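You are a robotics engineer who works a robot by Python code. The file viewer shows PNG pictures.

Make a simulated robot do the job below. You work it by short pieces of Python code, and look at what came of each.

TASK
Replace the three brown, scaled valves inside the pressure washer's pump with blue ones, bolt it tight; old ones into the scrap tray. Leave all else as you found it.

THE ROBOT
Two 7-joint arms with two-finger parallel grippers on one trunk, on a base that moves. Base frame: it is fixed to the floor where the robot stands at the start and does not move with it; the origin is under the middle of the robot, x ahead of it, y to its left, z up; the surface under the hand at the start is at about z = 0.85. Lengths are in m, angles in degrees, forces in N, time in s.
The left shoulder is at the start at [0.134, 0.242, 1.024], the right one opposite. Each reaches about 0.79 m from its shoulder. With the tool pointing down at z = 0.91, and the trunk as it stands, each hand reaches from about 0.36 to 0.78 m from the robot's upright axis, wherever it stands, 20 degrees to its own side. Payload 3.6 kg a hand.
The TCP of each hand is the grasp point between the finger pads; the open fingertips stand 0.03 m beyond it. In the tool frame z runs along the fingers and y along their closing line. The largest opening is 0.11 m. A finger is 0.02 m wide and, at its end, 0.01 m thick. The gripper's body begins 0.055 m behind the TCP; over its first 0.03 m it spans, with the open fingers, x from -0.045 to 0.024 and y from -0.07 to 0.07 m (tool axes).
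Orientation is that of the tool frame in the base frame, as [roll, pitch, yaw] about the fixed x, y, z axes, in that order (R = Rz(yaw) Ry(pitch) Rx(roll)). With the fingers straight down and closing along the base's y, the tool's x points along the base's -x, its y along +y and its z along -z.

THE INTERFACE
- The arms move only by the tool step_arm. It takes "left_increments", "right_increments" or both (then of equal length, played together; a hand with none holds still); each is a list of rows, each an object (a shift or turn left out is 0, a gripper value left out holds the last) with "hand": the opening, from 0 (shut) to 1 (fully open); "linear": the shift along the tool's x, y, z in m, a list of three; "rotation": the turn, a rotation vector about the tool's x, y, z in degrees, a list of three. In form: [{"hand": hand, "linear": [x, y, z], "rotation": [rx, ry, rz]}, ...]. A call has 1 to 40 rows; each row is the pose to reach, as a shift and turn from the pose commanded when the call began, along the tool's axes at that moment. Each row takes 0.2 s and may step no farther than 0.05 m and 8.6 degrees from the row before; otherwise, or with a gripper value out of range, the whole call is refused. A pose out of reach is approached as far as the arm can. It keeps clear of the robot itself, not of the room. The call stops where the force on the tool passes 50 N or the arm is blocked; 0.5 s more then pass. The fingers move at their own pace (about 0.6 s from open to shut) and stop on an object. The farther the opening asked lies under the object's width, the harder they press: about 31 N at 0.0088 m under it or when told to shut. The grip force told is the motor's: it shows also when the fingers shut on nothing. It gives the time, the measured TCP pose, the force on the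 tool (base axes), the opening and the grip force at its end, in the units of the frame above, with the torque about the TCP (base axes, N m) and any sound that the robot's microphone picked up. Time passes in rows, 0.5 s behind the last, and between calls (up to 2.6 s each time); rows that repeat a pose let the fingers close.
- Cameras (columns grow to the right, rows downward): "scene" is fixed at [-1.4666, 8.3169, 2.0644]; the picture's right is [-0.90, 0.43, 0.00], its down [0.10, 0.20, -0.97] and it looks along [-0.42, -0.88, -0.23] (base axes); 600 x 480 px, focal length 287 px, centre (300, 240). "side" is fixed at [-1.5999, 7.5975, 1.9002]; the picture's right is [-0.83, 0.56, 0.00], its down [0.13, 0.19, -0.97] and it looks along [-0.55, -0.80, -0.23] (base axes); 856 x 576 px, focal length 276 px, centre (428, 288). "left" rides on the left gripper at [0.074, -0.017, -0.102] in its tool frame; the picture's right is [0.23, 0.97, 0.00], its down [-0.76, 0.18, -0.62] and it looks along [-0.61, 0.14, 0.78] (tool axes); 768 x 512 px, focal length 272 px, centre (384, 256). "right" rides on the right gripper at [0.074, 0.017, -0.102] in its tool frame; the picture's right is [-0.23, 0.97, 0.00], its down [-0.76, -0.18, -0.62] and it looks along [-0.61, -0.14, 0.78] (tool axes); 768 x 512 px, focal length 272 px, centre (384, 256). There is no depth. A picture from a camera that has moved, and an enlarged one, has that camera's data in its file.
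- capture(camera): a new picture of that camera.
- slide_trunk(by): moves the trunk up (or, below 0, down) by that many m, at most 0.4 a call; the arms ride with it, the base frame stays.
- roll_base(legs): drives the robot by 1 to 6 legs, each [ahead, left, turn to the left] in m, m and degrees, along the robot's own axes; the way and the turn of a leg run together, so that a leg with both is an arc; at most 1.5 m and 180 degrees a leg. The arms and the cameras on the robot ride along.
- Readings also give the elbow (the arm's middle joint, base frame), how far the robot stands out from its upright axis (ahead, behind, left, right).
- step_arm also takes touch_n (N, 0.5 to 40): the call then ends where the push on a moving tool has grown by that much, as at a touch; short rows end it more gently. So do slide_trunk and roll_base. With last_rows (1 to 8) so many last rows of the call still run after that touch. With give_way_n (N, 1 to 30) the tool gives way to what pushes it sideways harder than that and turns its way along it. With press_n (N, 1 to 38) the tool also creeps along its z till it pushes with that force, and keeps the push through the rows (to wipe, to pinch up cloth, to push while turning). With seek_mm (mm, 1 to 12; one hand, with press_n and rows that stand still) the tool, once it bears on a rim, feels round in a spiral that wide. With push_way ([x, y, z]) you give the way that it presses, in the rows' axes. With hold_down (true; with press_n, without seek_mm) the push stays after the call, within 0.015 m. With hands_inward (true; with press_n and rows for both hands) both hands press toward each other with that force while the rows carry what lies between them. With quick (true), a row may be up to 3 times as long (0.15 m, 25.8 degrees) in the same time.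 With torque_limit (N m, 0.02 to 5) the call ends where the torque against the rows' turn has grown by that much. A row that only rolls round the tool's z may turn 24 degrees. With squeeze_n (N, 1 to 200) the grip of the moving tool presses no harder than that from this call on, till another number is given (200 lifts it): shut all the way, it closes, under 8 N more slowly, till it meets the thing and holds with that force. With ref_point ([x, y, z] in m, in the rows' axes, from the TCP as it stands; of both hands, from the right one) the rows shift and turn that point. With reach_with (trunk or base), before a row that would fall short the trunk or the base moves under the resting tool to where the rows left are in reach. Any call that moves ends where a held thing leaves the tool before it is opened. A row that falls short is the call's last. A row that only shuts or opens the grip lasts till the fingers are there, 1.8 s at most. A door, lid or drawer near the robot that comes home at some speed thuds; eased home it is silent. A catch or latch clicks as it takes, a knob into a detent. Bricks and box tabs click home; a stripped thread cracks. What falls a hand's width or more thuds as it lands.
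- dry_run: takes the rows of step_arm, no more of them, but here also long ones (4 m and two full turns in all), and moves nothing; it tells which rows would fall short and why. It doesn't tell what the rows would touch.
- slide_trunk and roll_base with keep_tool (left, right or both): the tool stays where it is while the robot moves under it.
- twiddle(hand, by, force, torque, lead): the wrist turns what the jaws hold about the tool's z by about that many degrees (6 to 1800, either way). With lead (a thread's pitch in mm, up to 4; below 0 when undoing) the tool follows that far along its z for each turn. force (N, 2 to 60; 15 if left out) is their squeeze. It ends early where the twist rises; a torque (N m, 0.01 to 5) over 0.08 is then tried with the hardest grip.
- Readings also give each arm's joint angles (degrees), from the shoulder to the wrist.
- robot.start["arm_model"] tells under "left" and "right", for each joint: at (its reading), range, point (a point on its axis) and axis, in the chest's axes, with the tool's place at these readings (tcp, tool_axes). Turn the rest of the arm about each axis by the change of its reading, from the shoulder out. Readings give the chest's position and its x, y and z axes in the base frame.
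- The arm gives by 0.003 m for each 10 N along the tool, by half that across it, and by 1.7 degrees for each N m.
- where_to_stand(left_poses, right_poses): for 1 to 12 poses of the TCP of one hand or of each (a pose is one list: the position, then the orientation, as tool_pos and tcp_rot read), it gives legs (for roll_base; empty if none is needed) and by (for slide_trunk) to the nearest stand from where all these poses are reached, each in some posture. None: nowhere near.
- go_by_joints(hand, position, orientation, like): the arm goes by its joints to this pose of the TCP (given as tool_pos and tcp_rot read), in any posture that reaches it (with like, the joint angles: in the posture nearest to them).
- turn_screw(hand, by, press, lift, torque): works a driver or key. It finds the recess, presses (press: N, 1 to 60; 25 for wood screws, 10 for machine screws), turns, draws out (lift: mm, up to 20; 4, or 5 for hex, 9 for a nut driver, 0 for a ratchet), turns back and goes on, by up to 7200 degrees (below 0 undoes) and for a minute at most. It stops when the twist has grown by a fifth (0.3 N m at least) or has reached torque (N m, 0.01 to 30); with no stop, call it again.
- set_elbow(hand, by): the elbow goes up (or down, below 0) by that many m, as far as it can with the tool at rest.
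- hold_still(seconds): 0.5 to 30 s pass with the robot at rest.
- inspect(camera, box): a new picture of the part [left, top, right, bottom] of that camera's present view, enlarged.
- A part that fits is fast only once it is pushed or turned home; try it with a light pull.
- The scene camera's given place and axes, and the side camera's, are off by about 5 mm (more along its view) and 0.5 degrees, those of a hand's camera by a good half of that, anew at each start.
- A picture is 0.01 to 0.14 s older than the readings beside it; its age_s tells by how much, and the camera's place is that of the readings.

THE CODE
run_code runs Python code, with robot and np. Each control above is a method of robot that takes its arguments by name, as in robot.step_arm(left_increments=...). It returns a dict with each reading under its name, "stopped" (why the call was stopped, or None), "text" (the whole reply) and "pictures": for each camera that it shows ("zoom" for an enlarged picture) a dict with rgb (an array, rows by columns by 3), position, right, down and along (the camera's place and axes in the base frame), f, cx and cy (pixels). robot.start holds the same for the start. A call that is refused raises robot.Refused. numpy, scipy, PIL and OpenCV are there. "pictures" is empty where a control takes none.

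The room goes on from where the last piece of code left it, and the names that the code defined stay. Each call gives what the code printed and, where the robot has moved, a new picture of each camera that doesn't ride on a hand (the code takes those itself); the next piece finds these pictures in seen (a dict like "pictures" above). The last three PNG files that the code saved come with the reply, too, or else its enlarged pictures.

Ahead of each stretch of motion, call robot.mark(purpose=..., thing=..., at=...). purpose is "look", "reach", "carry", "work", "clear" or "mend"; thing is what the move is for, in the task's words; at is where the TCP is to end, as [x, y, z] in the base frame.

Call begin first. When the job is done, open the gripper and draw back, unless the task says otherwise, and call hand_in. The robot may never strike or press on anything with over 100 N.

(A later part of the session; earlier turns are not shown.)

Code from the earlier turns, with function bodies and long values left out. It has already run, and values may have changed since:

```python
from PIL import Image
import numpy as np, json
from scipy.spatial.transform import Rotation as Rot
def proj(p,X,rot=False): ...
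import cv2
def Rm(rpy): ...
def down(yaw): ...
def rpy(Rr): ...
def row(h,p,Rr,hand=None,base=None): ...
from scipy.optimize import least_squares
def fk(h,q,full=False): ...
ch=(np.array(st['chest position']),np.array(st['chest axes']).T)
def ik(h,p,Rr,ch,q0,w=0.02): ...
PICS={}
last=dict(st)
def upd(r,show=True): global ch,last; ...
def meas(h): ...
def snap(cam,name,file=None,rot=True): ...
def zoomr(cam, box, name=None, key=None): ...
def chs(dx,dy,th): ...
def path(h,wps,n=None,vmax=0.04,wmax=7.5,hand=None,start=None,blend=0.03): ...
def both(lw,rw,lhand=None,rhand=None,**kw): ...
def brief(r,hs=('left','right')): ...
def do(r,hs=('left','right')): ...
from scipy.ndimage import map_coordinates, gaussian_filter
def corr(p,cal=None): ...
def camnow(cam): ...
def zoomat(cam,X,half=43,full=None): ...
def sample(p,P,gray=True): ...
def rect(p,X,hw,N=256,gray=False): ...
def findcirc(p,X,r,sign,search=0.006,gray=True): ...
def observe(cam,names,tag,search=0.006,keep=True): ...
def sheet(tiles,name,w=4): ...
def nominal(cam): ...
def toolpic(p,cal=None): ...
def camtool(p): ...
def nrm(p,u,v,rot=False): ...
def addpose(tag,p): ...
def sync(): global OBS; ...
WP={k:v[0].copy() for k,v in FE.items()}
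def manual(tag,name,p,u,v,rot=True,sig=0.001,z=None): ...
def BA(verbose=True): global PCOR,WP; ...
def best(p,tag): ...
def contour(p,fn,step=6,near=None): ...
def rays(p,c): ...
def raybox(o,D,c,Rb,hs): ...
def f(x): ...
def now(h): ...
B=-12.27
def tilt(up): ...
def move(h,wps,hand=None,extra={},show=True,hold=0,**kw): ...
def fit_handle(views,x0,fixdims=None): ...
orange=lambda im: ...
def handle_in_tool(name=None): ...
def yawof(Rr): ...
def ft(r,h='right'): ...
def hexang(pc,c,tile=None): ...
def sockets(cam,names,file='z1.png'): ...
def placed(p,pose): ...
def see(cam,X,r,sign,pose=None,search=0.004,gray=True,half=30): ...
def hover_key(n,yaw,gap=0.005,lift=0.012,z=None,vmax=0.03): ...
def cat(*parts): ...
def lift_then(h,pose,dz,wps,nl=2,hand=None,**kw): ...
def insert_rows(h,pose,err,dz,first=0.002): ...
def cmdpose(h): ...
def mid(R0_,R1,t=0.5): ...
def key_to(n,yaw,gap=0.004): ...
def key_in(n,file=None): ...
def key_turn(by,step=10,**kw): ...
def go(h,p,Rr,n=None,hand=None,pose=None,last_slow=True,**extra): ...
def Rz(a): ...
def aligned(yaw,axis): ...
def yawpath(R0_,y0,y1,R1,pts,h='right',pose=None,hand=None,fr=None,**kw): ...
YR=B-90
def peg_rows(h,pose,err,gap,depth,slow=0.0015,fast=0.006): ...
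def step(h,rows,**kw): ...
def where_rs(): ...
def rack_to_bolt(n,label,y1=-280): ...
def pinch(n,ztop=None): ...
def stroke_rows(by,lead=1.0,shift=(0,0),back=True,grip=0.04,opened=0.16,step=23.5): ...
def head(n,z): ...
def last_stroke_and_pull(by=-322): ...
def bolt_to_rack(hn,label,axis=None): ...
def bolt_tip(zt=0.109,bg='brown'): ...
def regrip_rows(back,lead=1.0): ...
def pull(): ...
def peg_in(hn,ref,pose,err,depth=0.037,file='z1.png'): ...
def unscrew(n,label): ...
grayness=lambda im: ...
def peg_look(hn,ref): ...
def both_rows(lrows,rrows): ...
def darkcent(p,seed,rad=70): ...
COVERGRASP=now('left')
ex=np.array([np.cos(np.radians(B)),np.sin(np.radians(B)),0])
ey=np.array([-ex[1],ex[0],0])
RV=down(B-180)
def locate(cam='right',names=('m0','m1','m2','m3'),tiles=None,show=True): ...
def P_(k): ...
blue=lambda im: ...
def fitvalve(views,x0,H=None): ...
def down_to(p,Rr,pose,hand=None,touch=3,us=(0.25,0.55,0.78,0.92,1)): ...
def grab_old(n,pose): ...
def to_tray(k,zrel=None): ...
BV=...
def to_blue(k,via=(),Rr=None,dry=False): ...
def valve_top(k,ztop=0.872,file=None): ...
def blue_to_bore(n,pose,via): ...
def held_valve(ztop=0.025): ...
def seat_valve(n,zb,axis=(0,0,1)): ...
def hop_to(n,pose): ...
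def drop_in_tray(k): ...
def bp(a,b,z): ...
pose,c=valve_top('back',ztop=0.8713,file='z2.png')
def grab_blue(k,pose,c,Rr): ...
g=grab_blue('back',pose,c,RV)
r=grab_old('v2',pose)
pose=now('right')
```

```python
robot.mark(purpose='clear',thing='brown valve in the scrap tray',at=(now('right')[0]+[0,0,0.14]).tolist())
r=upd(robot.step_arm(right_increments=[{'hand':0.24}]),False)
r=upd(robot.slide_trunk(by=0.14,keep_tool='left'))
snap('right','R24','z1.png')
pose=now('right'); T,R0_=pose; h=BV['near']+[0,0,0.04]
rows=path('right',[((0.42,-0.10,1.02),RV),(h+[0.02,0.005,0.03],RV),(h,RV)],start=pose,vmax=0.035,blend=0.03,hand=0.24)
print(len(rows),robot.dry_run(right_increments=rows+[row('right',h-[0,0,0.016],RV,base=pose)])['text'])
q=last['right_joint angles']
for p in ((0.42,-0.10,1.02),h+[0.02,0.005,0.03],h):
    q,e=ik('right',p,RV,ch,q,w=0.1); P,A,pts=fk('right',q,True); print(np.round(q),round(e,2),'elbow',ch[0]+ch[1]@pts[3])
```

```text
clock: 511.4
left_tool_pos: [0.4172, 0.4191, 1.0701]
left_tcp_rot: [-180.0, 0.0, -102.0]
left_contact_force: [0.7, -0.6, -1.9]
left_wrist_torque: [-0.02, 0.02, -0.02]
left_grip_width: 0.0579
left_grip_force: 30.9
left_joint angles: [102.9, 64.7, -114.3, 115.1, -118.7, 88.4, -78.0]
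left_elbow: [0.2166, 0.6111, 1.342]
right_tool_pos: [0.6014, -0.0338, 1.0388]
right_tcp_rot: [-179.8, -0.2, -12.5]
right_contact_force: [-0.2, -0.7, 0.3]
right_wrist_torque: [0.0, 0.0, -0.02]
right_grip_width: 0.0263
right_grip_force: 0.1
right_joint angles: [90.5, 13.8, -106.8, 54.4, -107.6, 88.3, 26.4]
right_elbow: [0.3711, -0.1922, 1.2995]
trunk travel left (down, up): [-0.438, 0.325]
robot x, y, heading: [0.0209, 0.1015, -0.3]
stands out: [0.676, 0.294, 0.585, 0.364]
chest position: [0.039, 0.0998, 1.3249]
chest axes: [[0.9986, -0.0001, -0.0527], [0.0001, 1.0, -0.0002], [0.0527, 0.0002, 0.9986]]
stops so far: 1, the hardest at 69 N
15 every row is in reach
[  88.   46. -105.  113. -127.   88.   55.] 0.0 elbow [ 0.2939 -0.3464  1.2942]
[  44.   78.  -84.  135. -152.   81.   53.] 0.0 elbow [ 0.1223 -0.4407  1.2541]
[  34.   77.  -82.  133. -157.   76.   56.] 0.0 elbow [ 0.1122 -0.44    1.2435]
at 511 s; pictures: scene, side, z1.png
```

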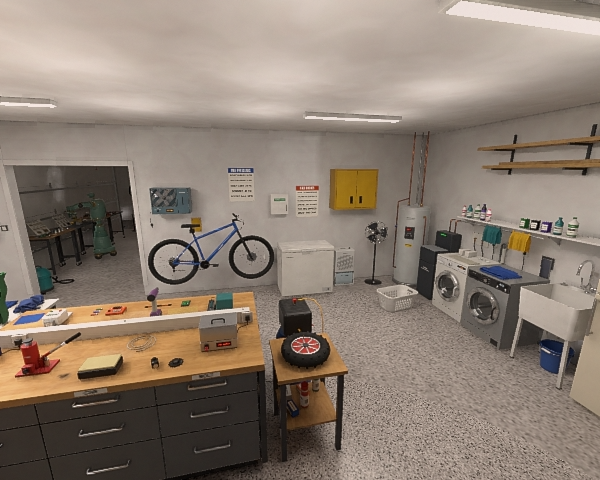

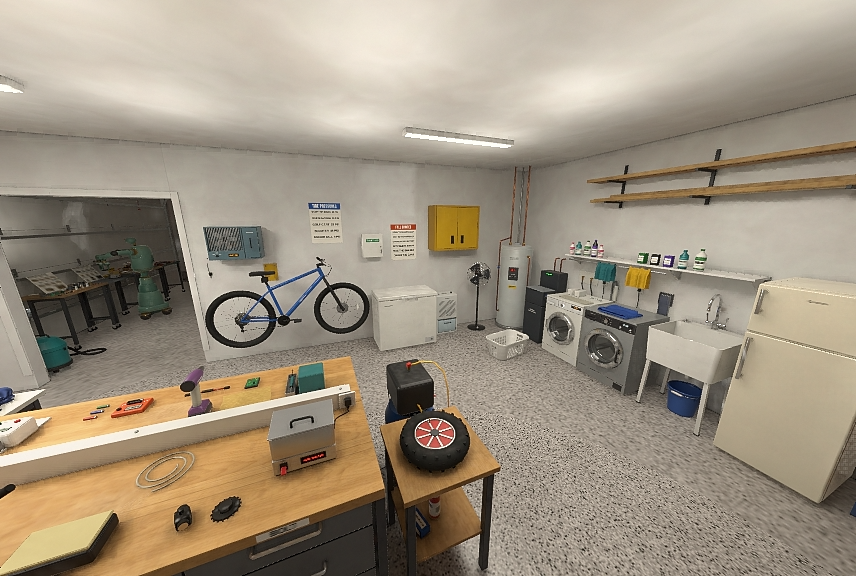

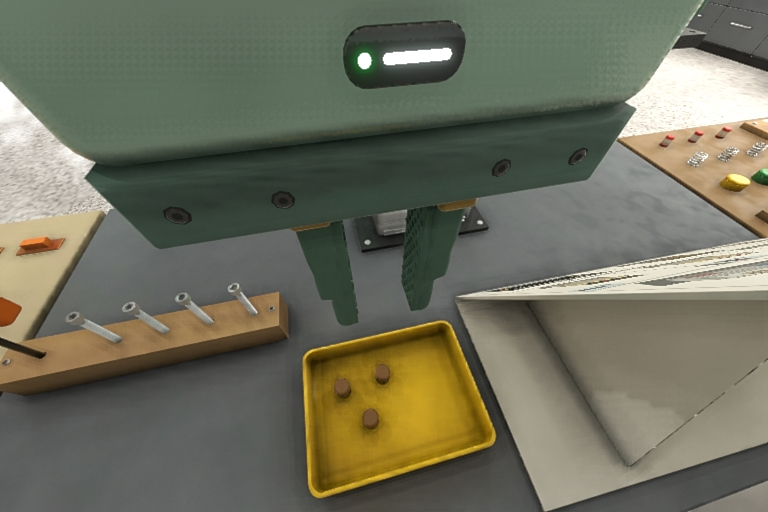

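```python
robot.mark(purpose='reach',thing='blue valve',at=(BV['near']+[0,0,0.0245]).tolist())
r=step('right',rows); assert not r.get('stopped')
snap('right','R25','z1.png'); pose,c=valve_top('near',ztop=0.8713,file='z2.png')
```

```text
z 0.9128 yaw 167.4 F [0.9, -0.6, 0.4] T [0.0, -0.04, 0.01] q7 67 w 0.0263   | off mm [-0.8 -0.3  0.7] deg [-0.08  0.   -0.32]
valve [ 0.2365 -0.2197  0.8713] r 6.96 res 0.02 in tool [ 0.2 -1.3 41.4]
at 515 s; pictures: scene, side, z1.png, z2.png
```

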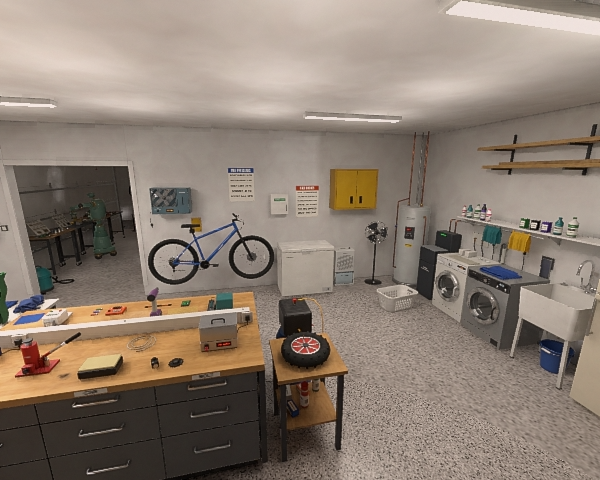

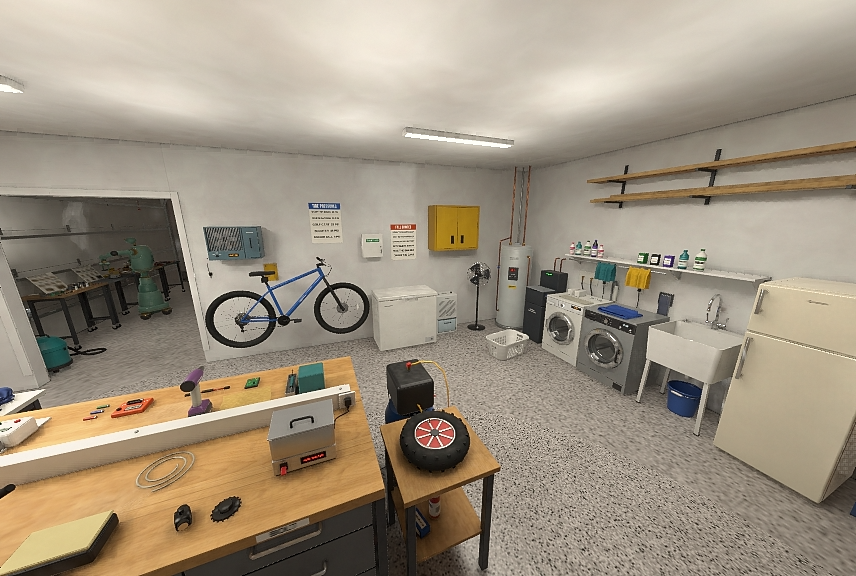

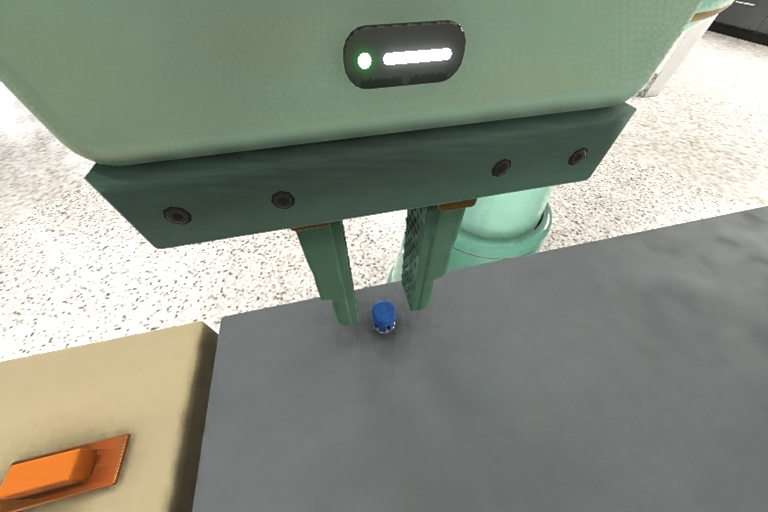

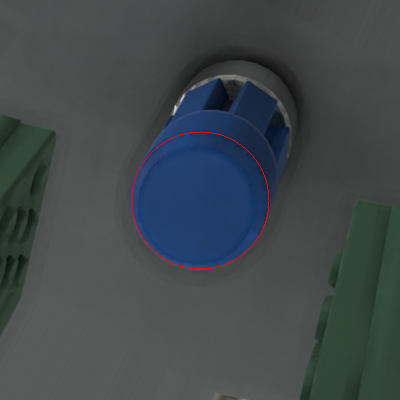

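```python
g=grab_blue('near',pose,c,RV); print(g[0],rpy(g[1]))
r=blue_to_bore('v2',g,[((0.32,-0.13,1.02),0.5),((0.375,-0.01,1.055),1.0)]); assert not r.get('stopped')
zoomr('right',[330,275,435,345],'z1.png')
pose,err,vb=seat_valve('v2',g[0][2]-0.85)
zoomr('right',[330,275,435,345],'z2.png');
```

```text
z 0.8972 yaw 167.9 F [-0.2, 0.2, 0.2] T [0.01, 0.0, -0.01] q7 69 w 0.0247   | off mm [0.1 0.6 0.9] deg [-0.07  0.05  0.23]
valve [ 0.2356 -0.2199  0.8713] r 6.95 res 0.02 in tool [-0.8  0.9 25.9]
z 0.8962 yaw 168.0 F [0.4, 0.7, 1.5] T [0.0, -0.07, 0.01] q7 69 w 0.0128   | off mm [ 1.4  0.1 -0.2] deg [-0.08 -0.05  0.07]
grip 23.4
[ 0.2373 -0.219   0.8964] [179.84381975477848, -0.030929078698621944, -11.966593660010865]
z 1.0333 yaw 167.4 F [0.1, -0.6, -0.6] T [-0.03, 0.01, -0.04] q7 73 w 0.0128   | off mm [0.6 0.9 1.1] deg [ 0.22  0.15 -0.26]
valve bottom in tool [-0.4  0.1 46.4]
landmarks 4 pose fix mm [-0.42 -0.47  0.2 ] yaw 0.03 res 0.04
err mm [ 0.3 -0.4 -9.4]
z 1.0264 yaw 167.4 F [-0.5, -1.6, 0.1] T [0.0, 0.01, -0.06] q7 73 w 0.0128   | off mm [-0.9 -0.3  0.1] deg [-0.05  0.03  0.01]
landmarks 4 pose fix mm [ 0.88 -0.78 -0.25] yaw 0.05 res 0.05
err mm [-0.31  0.59 -1.61]
z 1.0265 yaw 167.4 F [-0.3, -0.7, 0.5] T [0.03, 0.0, 0.03] q7 73 w 0.0128   | off mm [ 0.3 -0.5  0.1] deg [ 0. -0. -0.]
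landmarks 4 pose fix mm [ 0.85 -0.83 -0.25] yaw 0.05 res 0.05
err mm [-0.3   0.63 -1.76]
z 1.0264 yaw 167.4 F [0.6, 0.7, -0.3] T [0.04, 0.02, -0.06] q7 73 w 0.0128   | off mm [ 0.2 -0.5  0.2] deg [0.   0.05 0.01]
landmarks 3 pose fix mm [ 0.6  -0.14  0.07] yaw 0.01 res 0.01
err mm [-0.   -0.05 -2.29]
z 1.0115 yaw 167.4 F [-1.0, -1.3, 2.6] T [-0.04, 0.05, 0.01] q7 73 w 0.0128 stopped in row 11 (right hand): the force on the tool changed by as much a | off mm [0.6 0.  2.9] deg [-0.12 -0.   -0.02]
landmarks 3 pose fix mm [ 0.27 -0.22 -0.36] yaw 0.05 res 0.03
depth mm [-0.25  0.15 13.5 ]
at 526 s; pictures: scene, side, z1.png, z2.png
```

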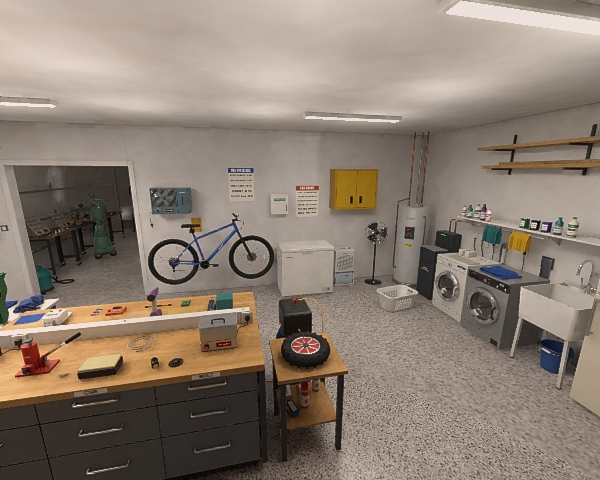

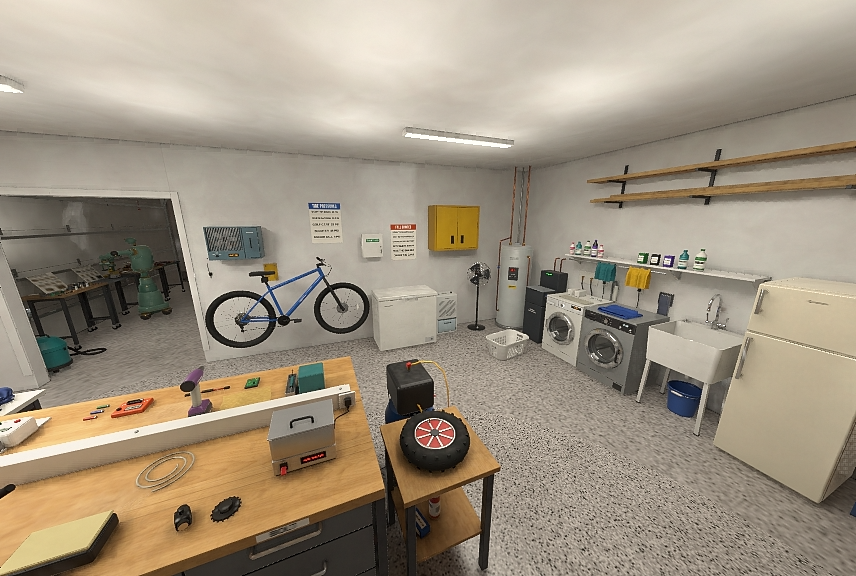

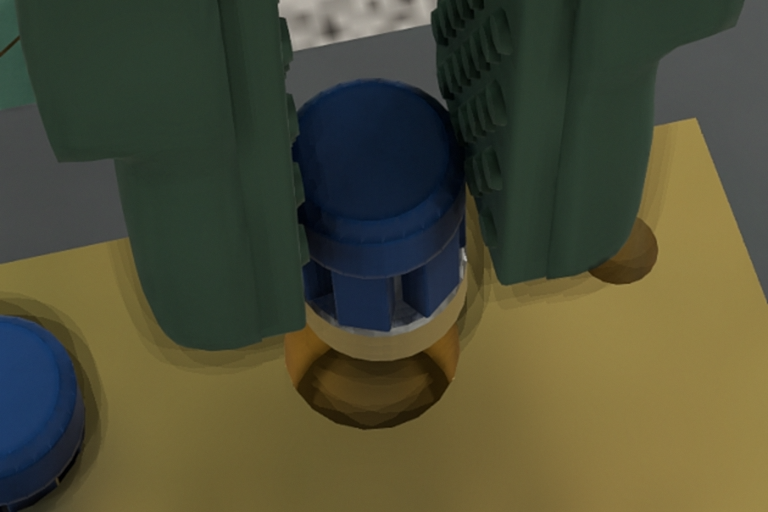

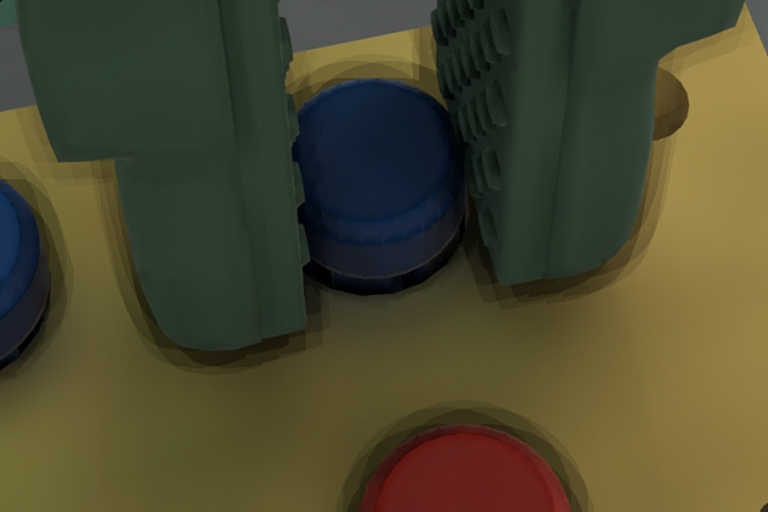

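```python
pose=cmdpose('right'); T,R0_=pose; h=WP['v0']+[0,0,0.072]
robot.mark(purpose='clear',thing='blue valves',at=h.tolist())
rows=[{'hand':0.19}]+path('right',[(T+[0,0,0.022],R0_),(h,RV)],start=pose,vmax=0.02,blend=0.012,hand=0.19)
step('right',rows)
pose=locate(); pm=zoomr('right',[320,270,545,420],'z1.png','R26m')
red=lambda im:(im[...,0]>2.6*im[...,1])&(im[...,0]>70)
def top_height(xy,fn):
    p=zoomat('right',np.r_[xy,0.985],half=22); q=placed(p,pose); u,v=proj(q,np.r_[xy,0.985]); o,D=rays(q,contour(p,fn,3,near=(u,v)))
    P=o+D*((0.984-o[2])/D[:,2])[:,None]; away=np.r_[xy-o[:2],0]; dist=np.linalg.norm(away); away/=dist; s_=P@away; E=P[s_>s_.max()-0.005,:2]
    s=least_squares(lambda a:(np.linalg.norm(E-a[:2],axis=1)-0.007)*1e3,E.mean(0)-away[:2]*0.004,loss='cauchy',f_scale=0.08,x_scale=1e-3)
    d=(s.x-xy)@away[:2]; return 0.985+d*(o[2]-0.984)/dist, (s.x-xy)@np.array([-away[1],away[0]])
for i in range(3):
    print(i,'blue',np.round(top_height(WP['v%d'%i][:2],blue),4),'red',np.round(top_height((WP['v%d'%i]+ex*0.028)[:2],red),4))
```

```text
z 1.0522 yaw 167.9 F [-0.2, 0.6, 0.9] T [-0.03, 0.0, -0.02] q7 75 w 0.0207   | off mm [ 0.4 -0.6  0.6] deg [ 0.22 -0.05  0.2 ]
landmarks 4 pose fix mm [0.43 0.36 0.16] yaw 0.05 res 0.04
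0 blue [0.9839 0.0002] red [0.9851 0.    ]
1 blue [ 0.9856 -0.0006] red [0.985 0.   ]
2 blue [ 0.986  -0.0004] red [0.985 0.   ]
at 528 s; pictures: scene, side, z1.png
```

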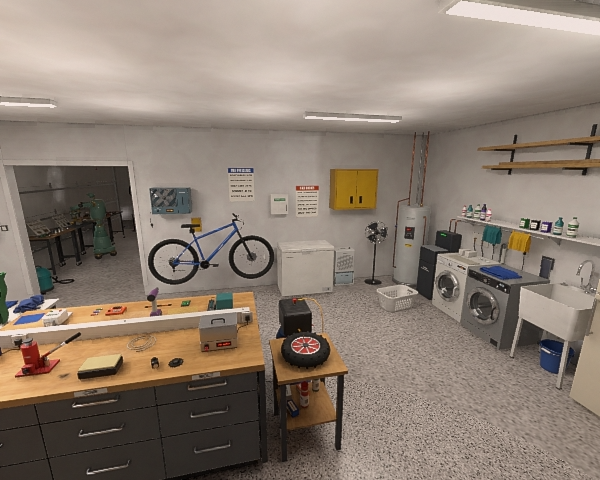

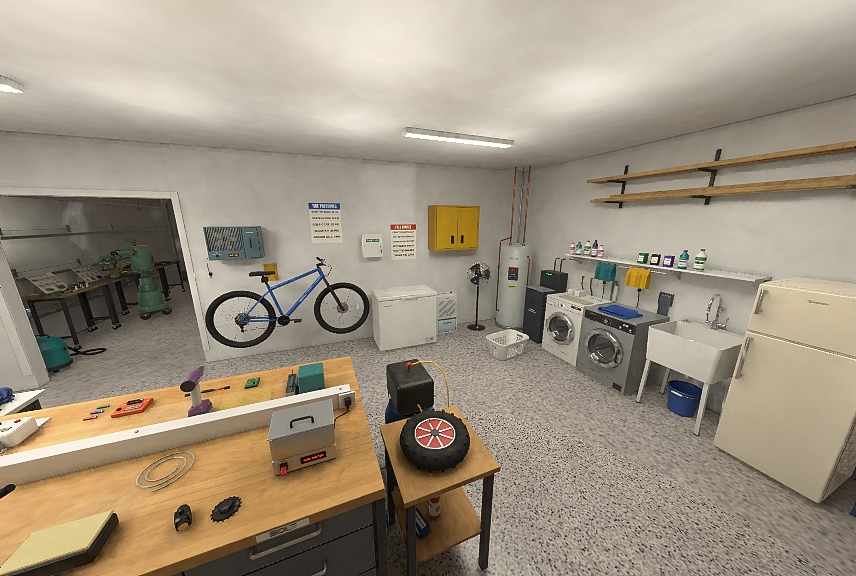

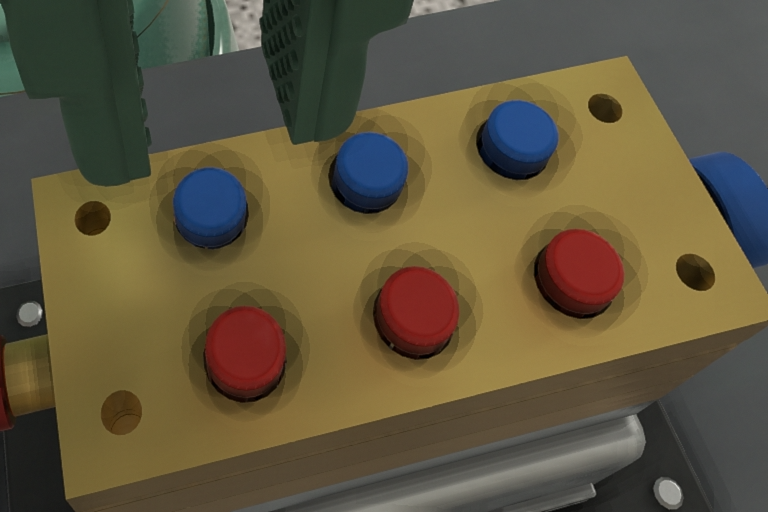

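```python
q=placed(PICS['L11a'],COVERGRASP); SREF={}
for n in('s0','s1'):
    c,rr_,res,sc=findcirc(q,WP[n],0.0023,1,0.004); SREF[n]=c; print(n,c,rr_,res)
pl_=now('left'); pr_=now('right')
lt=COVERGRASP[0]+[0,0,0.014]
lrows=path('left',[(lt+[0,0.02,0.03],COVERGRASP[1]),(lt+[0,0,0.012],COVERGRASP[1]),(lt,COVERGRASP[1])],start=pl_,vmax=0.028,blend=0.015)
RR=down(YR); rt=WP['h0']+[0,0,0.051+0.042]
rrows=path('right',[((0.46,-0.07,1.04),mid(pr_[1],RR,0.6)),(rt+[0,0,0.02],RR),(rt,RR)],start=pr_,vmax=0.035,hand=0.2,blend=0.02)
kw=both_rows(lrows,rrows); print(len(lrows),len(rrows),robot.dry_run(**kw)['text'])
# clearance between the two hands along the way
dmin=min(np.linalg.norm((pl_[0]+pl_[1]@np.array(a_['linear']))-(pr_[0]+pr_[1]@np.array(b_['linear']))) for a_,b_ in zip(kw['left_increments'],kw['right_increments'])); print('least distance',dmin)
assert dmin>0.24
robot.mark(purpose='carry',thing='pump cover back on the block',at=COVERGRASP[0].tolist())
r=do(robot.step_arm(**kw))
def locate_left():
    pose=now('left'); A=[];Bv=[]
    for n in('s0','s1'):
        c,rr_,res,im=see('left',SREF[n],0.0023,1,pose); A.append(c);Bv.append(SREF[n]); assert res<0.1
    A=np.array(A);Bv=np.array(Bv); C=pose[0]+pose[1]@toolpic({'cam':'left'})['position']; hgt=C[2]-A[0,2]
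    def f(x):
        P=C[:2]+(A[:,:2]-C[:2])*(1+x[2]/hgt); P=(P-pose[0][:2])@Rz(x[3])[:2,:2].T+pose[0][:2]+x[:2]
        return np.r_[(P-Bv[:,:2]).ravel()/0.0001,x[:3]/0.001,x[3]/0.15]
    x=least_squares(f,np.zeros(4),x_scale=[1e-3]*3+[0.1]).x
    pose=(pose[0]+x[:3],Rz(x[3])@pose[1])
    print('fix',np.round(x[:3]*1e3,2),round(x[3],2),'to go mm',np.round((COVERGRASP[0]-pose[0])*1e3,2),'deg',np.round(Rot.from_matrix(COVERGRASP[1]@pose[1].T).as_rotvec(degrees=True),2))
    return pose
pose=locate_left()
zoomr('left',[250,392,480,512],'z1.png'); zoomr('left',[280,190,500,337],'z2.png'); snap('right','R27','z3.png');
```

```text
s0 [0.4357 0.0227 0.8588] 0.002174192065564339 0.13844230599958757
s1 [0.3494 0.0443 0.8588] 0.0020779989803105425 0.1730954595576331
14 15 every row is in reach
least distance 0.25165289600783297
clock: 531.9
left_tool_pos: [0.4102, 0.1162, 1.0279]
left_tcp_rot: [-180.0, 0.0, -101.9]
left_contact_force: [0.2, -0.1, -3.1]
left_wrist_torque: [0.02, 0.0, -0.02]
left_grip_width: 0.0579
left_grip_force: 30.6
left_joint angles: [89.4, 14.3, -105.1, 100.3, -123.0, 89.3, -40.8]
right_tool_pos: [0.4945, -0.1284, 0.9753]
right_tcp_rot: [-180.0, 0.1, 77.8]
right_contact_force: [-0.4, -0.1, 0.0]
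right_wrist_torque: [-0.03, 0.01, -0.02]
right_grip_width: 0.0214
right_grip_force: 0.1
right_joint angles: [92.0, 38.0, -117.7, 91.0, -111.7, 72.6, -44.4]
left joints allow a turn about the tool's z of: [140.0, -240.0]
right joints allow a turn about the tool's z of: [240.0, -130.0]
stops so far: 1, the hardest at 69 N
Traceback (most recent call last):
  File "code82", line 28, in <module>
    pose=locate_left()
  File "code82", line 19, in locate_left
    c,rr_,res,im=see('left',SREF[n],0.0023,1,pose); A.append(c);Bv.append(SREF[n]); assert res<0.1
                                                                                           ^^^^^^^
AssertionError
at 532 s; pictures: scene, side, 1012_zoom.png
```

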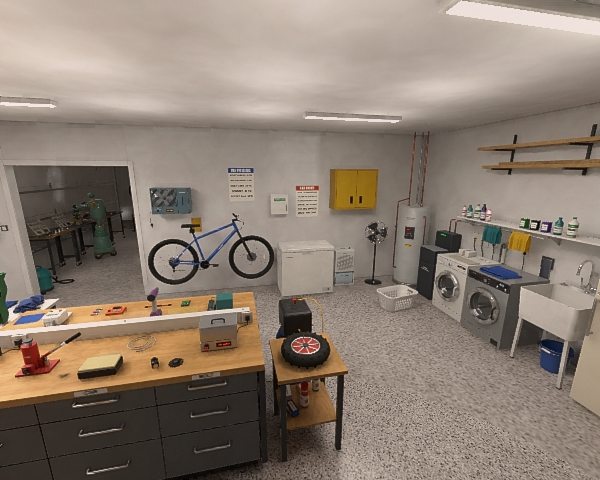

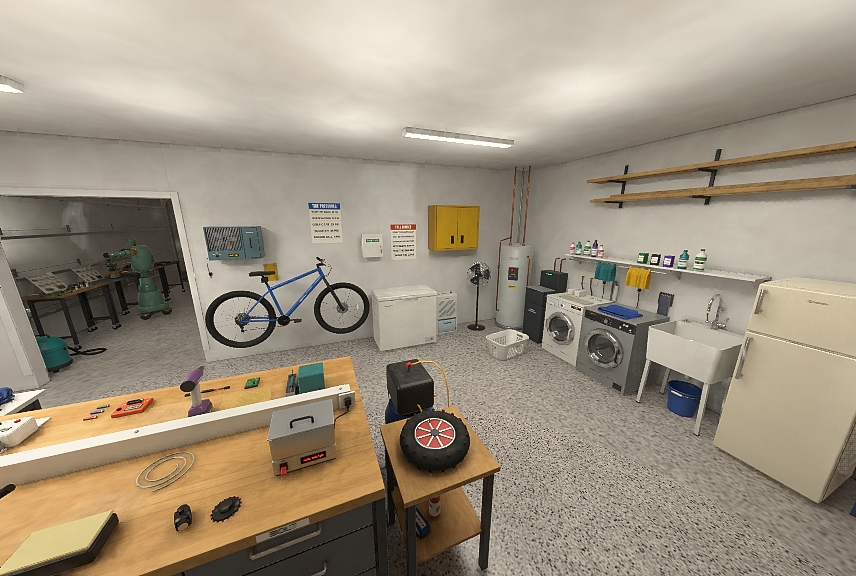

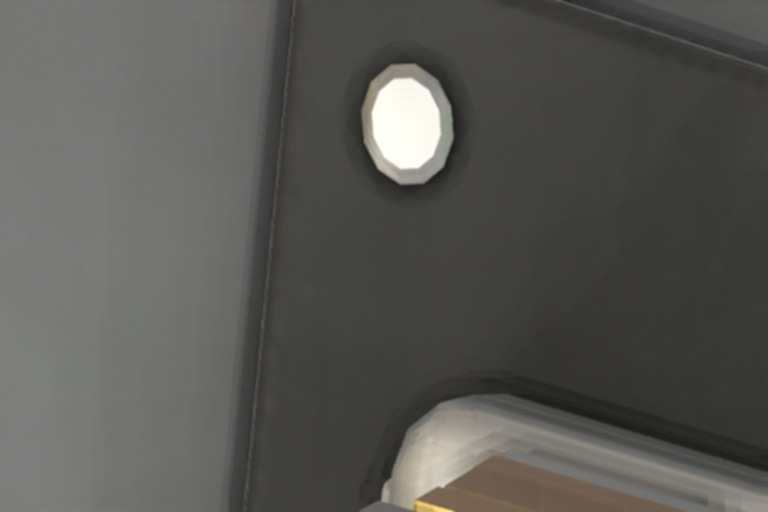

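```python
clipg=lambda im:np.minimum(im.mean(2),105)
q=placed(PICS['L11a'],COVERGRASP)
for n in('s0','s1'):
    c,rr_,res,sc=findcirc(q,WP[n],0.0036,1,0.004,clipg); SREF[n]=c; print(n,c,rr_,res)
def locate_left():
    pose=now('left'); A=[];Bv=[]
    for n in('s0','s1'):
        c,rr_,res,im=see('left',SREF[n],0.0036,1,pose,gray=clipg); A.append(c);Bv.append(SREF[n]); assert res<0.12,res
    A=np.array(A);Bv=np.array(Bv); C=pose[0]+pose[1]@toolpic({'cam':'left'})['position']; hgt=C[2]-A[0,2]
    def f(x):
        P=C[:2]+(A[:,:2]-C[:2])*(1+x[2]/hgt); P=(P-pose[0][:2])@Rz(x[3])[:2,:2].T+pose[0][:2]+x[:2]
        return np.r_[(P-Bv[:,:2]).ravel()/0.0001,x[:3]/0.001,x[3]/0.15]
    x=least_squares(f,np.zeros(4),x_scale=[1e-3]*3+[0.1]).x
    pose=(pose[0]+x[:3],Rz(x[3])@pose[1])
    print('fix',np.round(x[:3]*1e3,2),round(x[3],2),'to go mm',np.round((COVERGRASP[0]-pose[0])*1e3,2),'deg',np.round(Rot.from_matrix(COVERGRASP[1]@pose[1].T).as_rotvec(degrees=True),2))
    return pose
pose=locate_left()
a5=zoomr('left',[250,392,480,512],'z1.png'); zoomr('left',[280,190,500,337],'z2.png'); snap('right','R27','z3.png');
```

```text
s0 [0.4351 0.0236 0.8588] 0.003968137773621151 0.04292593639359772
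s1 [0.3493 0.0424 0.8588] 0.004004703898407505 0.04182893599880954
fix [ 0.7  -0.82 -0.4 ] -0.02 to go mm [ -0.45   0.73 -14.43] deg [-0.03 -0.1   0.01]
at 532 s; pictures: z1.png, z2.png, z3.png
```

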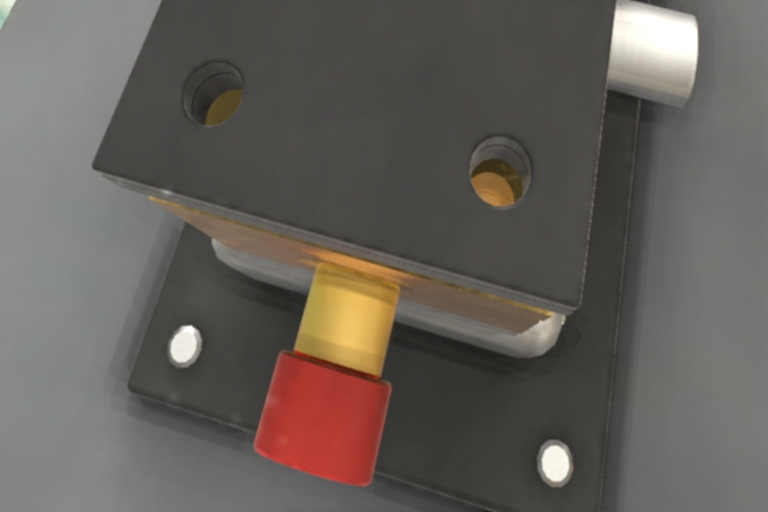

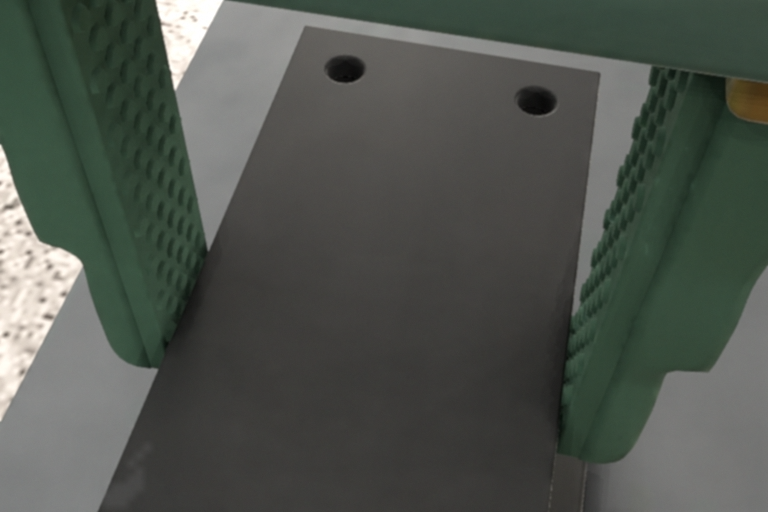

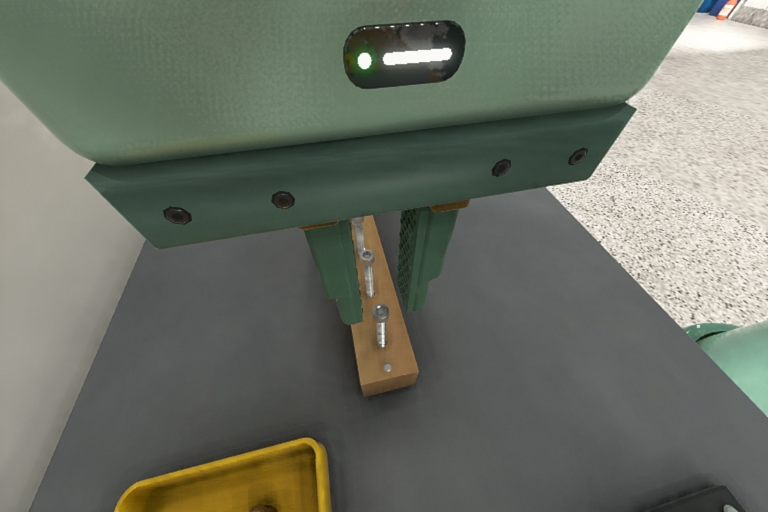

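```python
T,R0_=pose; e=COVERGRASP[0]-T
step('left',[row('left',T+np.r_[e[:2]*0.8,-z],mid(R0_,COVERGRASP[1],0.8),base=pose) for z in(0.0025,0.0045,0.0055)])
pose=locate_left(); T,R0_=pose; e=COVERGRASP[0]-T
if np.hypot(*e[:2])>0.0008:
    step('left',[row('left',T+np.r_[e[:2]*0.7,-0.0005],R0_,base=pose)]); pose=locate_left(); T,R0_=pose; e=COVERGRASP[0]-T
r=step('left',[row('left',T+np.r_[e[:2]*0.7,-z],R0_,base=pose) for z in np.arange(0.001,-e[2]+0.0031,0.0012)],touch_n=7)
pose=locate_left()
a6=zoomr('left',[250,392,480,512],'z1.png'); zoomr('left',[280,190,500,337],'z2.png');
```

```text
z 1.0217 yaw 78.1 F [0.5, 0.2, -2.6] T [-0.03, 0.0, 0.0] q7 -41 w 0.0579   | off mm [ 1.2 -2.1 -1. ] deg [ 0.03  0.05 -0.01]
fix [ 0.21  0.26 -0.04] -0.02 to go mm [-0.81  1.14 -8.25] deg [-0.03 -0.07  0.01]
z 1.0211 yaw 78.0 F [0.0, -0.2, -2.6] T [-0.01, 0.0, -0.01] q7 -40 w 0.0579   | off mm [-0.4  1.4  0.4] deg [-0.08 -0.06 -0.13]
fix [ 0.34 -0.04 -0.21] 0.06 to go mm [ 0.05 -0.72 -7.92] deg [ 0.05 -0.02  0.06]
z 1.0134 yaw 78.1 F [-0.5, -0.1, -0.4] T [-0.13, -0.09, -0.03] q7 -40 w 0.0579 stopped in row 9 (left hand): the force on the tool changed by as much  | off mm [ 0.6 -0.3  2.5] deg [0.08 0.05 0.11]
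fix [ 0.98 -0.3   0.01] 0.0 to go mm [-1.22  0.35 -0.  ] deg [-0.03 -0.07  0.01]
at 536 s; pictures: scene, side, z1.png, z2.png
```

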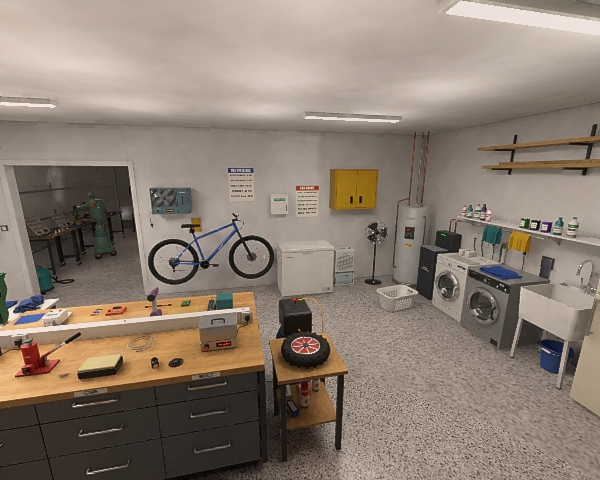

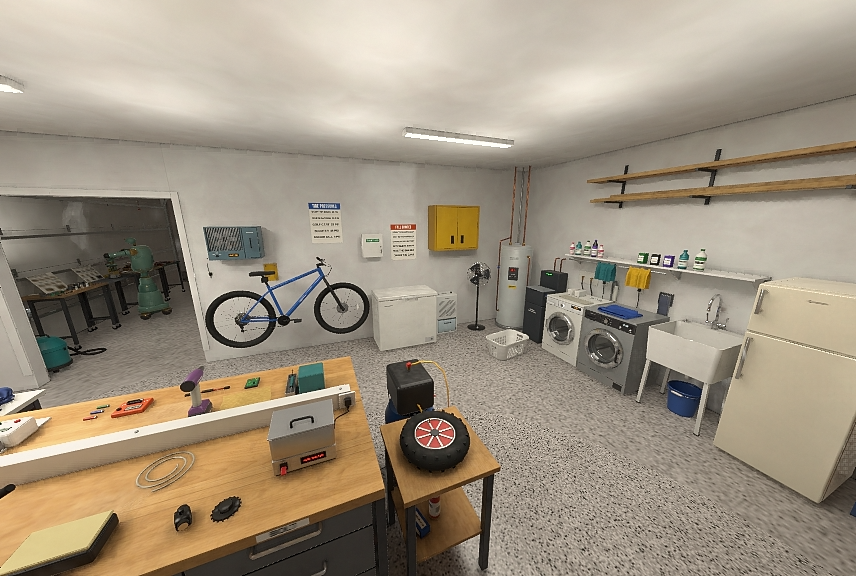

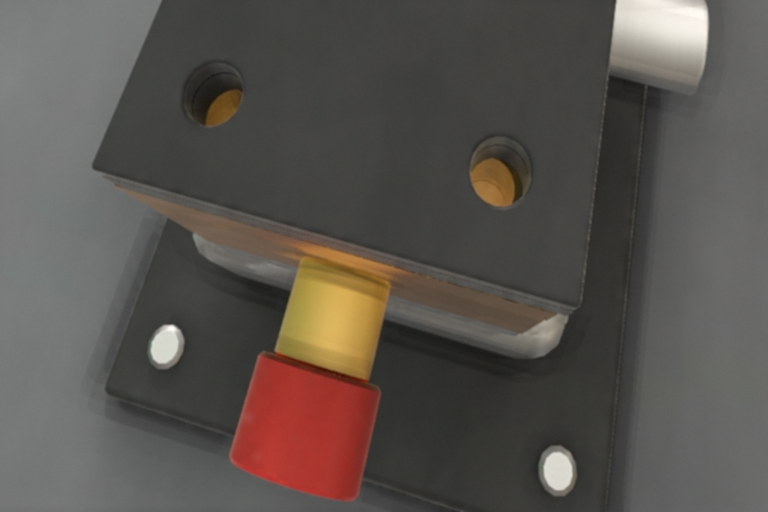

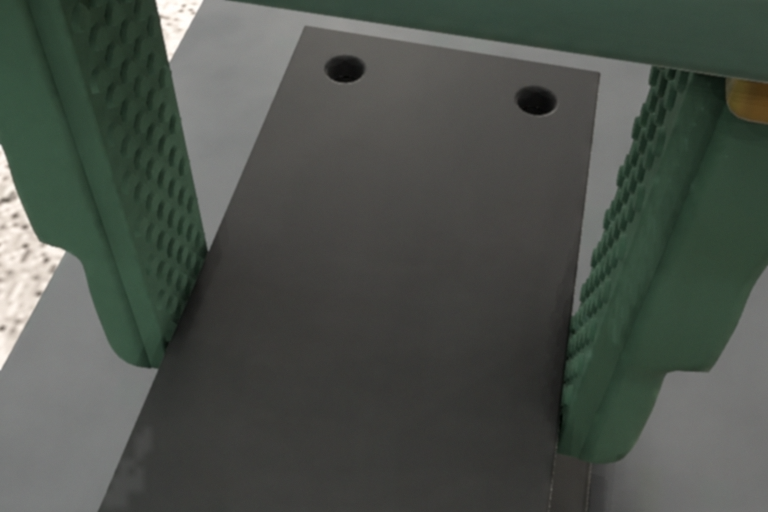

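```python
robot.mark(purpose='work',thing='line the cover up with the bolt holes',at=COVERGRASP[0].tolist())
for it in range(3):
    T,R0_=pose; e=COVERGRASP[0]-T
    if np.hypot(*e[:2])<0.00045: break
    step('left',[row('left',T+np.r_[e[:2]*u*0.9,0],R0_,base=pose) for u in(0.5,1)]); pose=locate_left()
a6=zoomr('left',[250,392,480,512],'z1.png');
```

```text
z 1.0132 yaw 78.0 F [-0.7, -0.2, -1.8] T [-0.06, 0.0, 0.01] q7 -40 w 0.0579   | off mm [0.4 1.4 0.8] deg [-0.02 -0.02 -0.01]
fix [ 0.38 -0.91 -0.7 ] -0.01 to go mm [ 0.05 -0.7  -0.11] deg [-0.01 -0.05  0.03]
z 1.0125 yaw 78.1 F [0.7, 0.7, 0.2] T [-0.09, -0.03, -0.02] q7 -40 w 0.0579   | off mm [ 0.3 -0.5 -0.6] deg [-0.02  0.03  0.  ]
fix [ 0.05 -0.53 -0.25] -0.01 to go mm [0.04 0.02 0.02] deg [ 0.01 -0.08  0.03]
at 537 s; pictures: scene, side, z1.png
```

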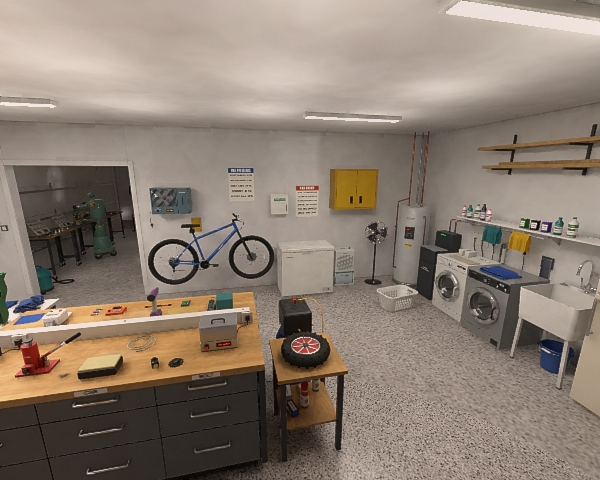

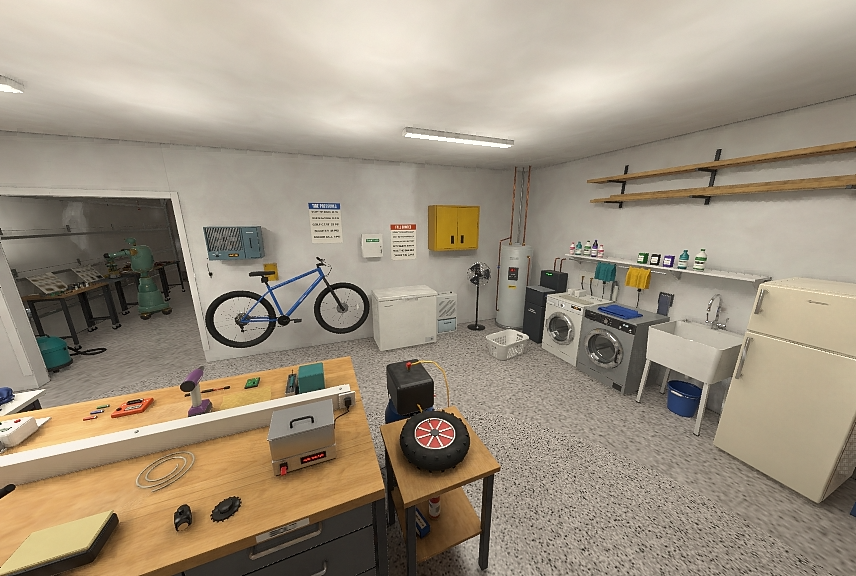

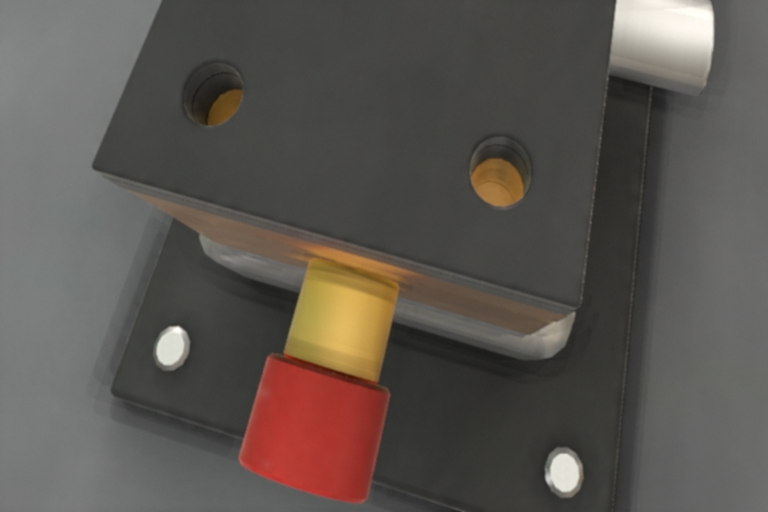

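```python
ZH=0.9358
def rack_head(hn):
    pose=now('right'); c,rr_,res,im=see('right',np.r_[WP[hn][:2],ZH],0.0049,1,pose,search=0.005,gray=grayness)
    cs,rs,res2,im2=see('right',WP['rs'],0.0029,1,pose,gray=grayness) if hn in('h0','h1') else (WP['rs'],0,0,im)
    return pose,c,rr_,res,im
pose=now('right'); tiles=[]
for g_ in (True,grayness):
    c,rr_,res,im=see('right',np.r_[WP['h0'][:2],ZH],0.0049,1,pose,search=0.005,gray=g_); tiles.append(im); print(c-WP['h0'],rr_,res)
cs,rs,res2,im2=see('right',WP['rs'],0.0029,1,pose,gray=grayness); print(cs-WP['rs'],rs,res2); tiles.append(im2)
sheet(tiles,'z1.png',3); zoomr('right',[340,285,430,365],'z2.png');
```

```text
[ 0.0037 -0.0047  0.0507] 0.005504540531452646 0.3155037863308515
[0.0003 0.0014 0.0507] 0.004780708564358208 0.022180905225726525
[-0.0004  0.0005  0.    ] 0.0029408753957308994 0.028390677659362103
at 537 s; pictures: z1.png, z2.png
```

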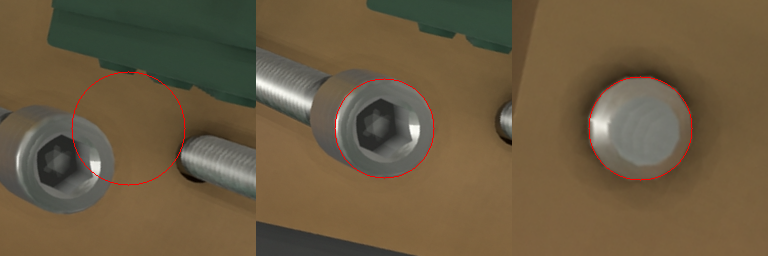

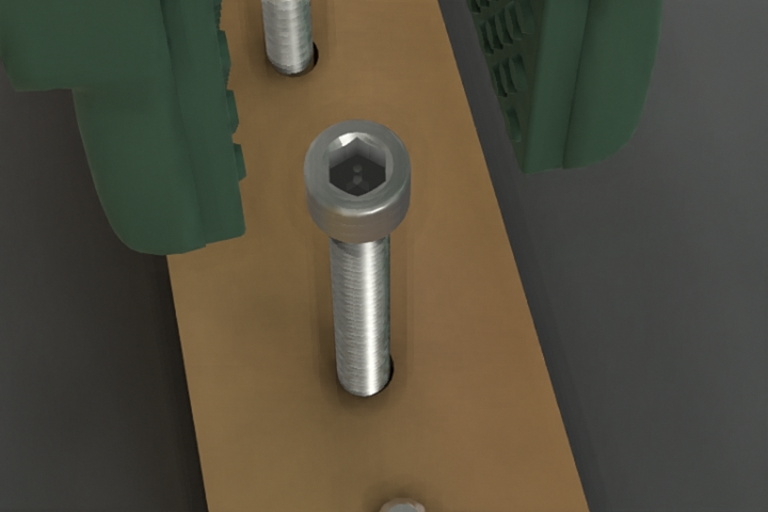

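```python
def head_in_rack(hn,file=None):
    pose=now('right'); p=zoomat('right',np.r_[WP[hn][:2],ZH],half=24); q=placed(p,pose); X=np.r_[WP[hn][:2],ZH-0.0005]
    c,rr_,res,sc=findcirc(q,X,0.0049,1,0.004,grayness)
    # refine on the far half of the outline, with the known radius
    away=np.r_[(c-q['position'])[:2],0]; a0=np.arctan2(away[1],away[0]); th=a0+np.radians(np.linspace(-85,85,40)); rs=np.linspace(0.004,0.006,80)
    P=c+np.stack([np.cos(th)[:,None]*rs,np.sin(th)[:,None]*rs,0*th[:,None]*rs],-1); v=gaussian_filter(sample(q,P,grayness),(0,2)); k=(-np.gradient(v,axis=1))[:,2:-2].argmax(1)+2
    E=P[np.arange(40),k][:,:2]; s=least_squares(lambda a:(np.linalg.norm(E-a,axis=1)-0.00487)*1e3,c[:2],loss='cauchy',f_scale=0.1,x_scale=1e-3)
    c=np.r_[s.x,ZH]; print(hn,'head off the hole mm',np.round((c-WP[hn])[:2]*1e3,1),'res %.2f'%np.median(np.abs(s.fun)),'in tool',np.round(pose[1].T@(c-pose[0])*1e3,1))
    if file:
        im=np.ascontiguousarray(rect(q,c-[0,0,0.0005],0.012,300).astype(np.uint8)); cv2.circle(im,(150,150),int(4.87/12*150),(255,0,0),1); Image.fromarray(im).save(file)
    assert np.median(np.abs(s.fun))<0.15 and np.hypot(*(c-WP[hn])[:2])<0.005
    return pose,c
def pinch_rows(hn):
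    pose,c=head_in_rack(hn,'z1.png'); T,R0_=pose
    lean=np.r_[(c-WP[hn])[:2]*0.7/0.068,1]; Rr=tilt(lean)@down(YR); tg=c+lean*0.0243
    rows=[row('right',T+(tg-T)*np.array([min(1,u*1.7)]*2+[u]),mid(R0_,Rr,min(1,u*1.7)),0.19,base=pose) for u in(0.3,0.6,0.85,1)]
    return rows,tg,Rr
def close_and_lift(hn,tg):
    pose=now('right'); d=tg-pose[0]; d=np.where(np.abs(d)>0.0009,d*0.5,0)
    r=step('right',[row('right',pose[0]+d,pose[1],base=pose),row('right',pose[0]+d,pose[1],0.0,base=pose)],squeeze_n=200); assert 0.007<r['right_grip_width']<0.011
    pose=cmdpose('right'); zt=pose[0][2]-0.85
    r=step('right',[row('right',pose[0]+[0,0,z],pose[1],base=pose) for z in(0.004,0.013,0.026,0.039,0.047,0.05)])
    bt,im,info,p=bolt_tip(zt); Image.fromarray(im).save('z2.png'); print('tip',np.round(bt*1e3,1),np.round(info)); assert abs(info[2]-info[3])<10
    return bt
rrows,tg,Rr=pinch_rows('h0')
pl_=now('left'); LP=np.array([0.42,0.43,1.09])
lrows=[{'hand':0.7}]+path('left',[(pl_[0]+[0,0,0.035],pl_[1]),(LP,pl_[1])],start=pl_,vmax=0.035,blend=0.015,hand=0.7)
kw=both_rows(lrows,rrows); print(robot.dry_run(**kw)['text'])
robot.mark(purpose='reach',thing='cover bolt 1 in the rack (left hand clears the cover)',at=tg.tolist())
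r=upd(robot.step_arm(**kw),False); print(ft(r),ft(r,'left')); assert not r.get('stopped')
robot.mark(purpose='carry',thing='cover bolt 1 into the pump',at=(WP['b0']+[0,0,0.03]).tolist())
BT=close_and_lift('h0',tg); zoomr('right',[340,285,430,365],'z3.png');
```

```text
h0 head off the hole mm [0.2 1.3] res 0.02 in tool [ 0.6  0.5 39.9]
every row is in reach
z 0.9609 yaw -102.3 F [0.0, 0.0, 0.5] T [-0.01, -0.01, -0.03] q7 -44 w 0.0214   z 1.0872 yaw 78.0 F [0.2, 0.6, 0.8] T [-0.04, -0.02, 0.0] q7 -81 w 0.0769  
z 0.9611 yaw -102.3 F [-0.2, -0.5, 0.8] T [-0.01, -0.01, -0.02] q7 -44 w 0.0079   | off mm [-0.1 -0.5  0.8] deg [0.01 0.   0.01]
z 1.0102 yaw -102.3 F [0.1, 0.4, 0.5] T [0.0, -0.01, 0.01] q7 -45 w 0.0078   | off mm [-1.   1.  -1.7] deg [ 0.02  0.01 -0.01]
tip [  0.7  -0.8 111.5] [407. 358. 112. 110.]
at 542 s; pictures: scene, side, z1.png, z2.png, z3.png
```

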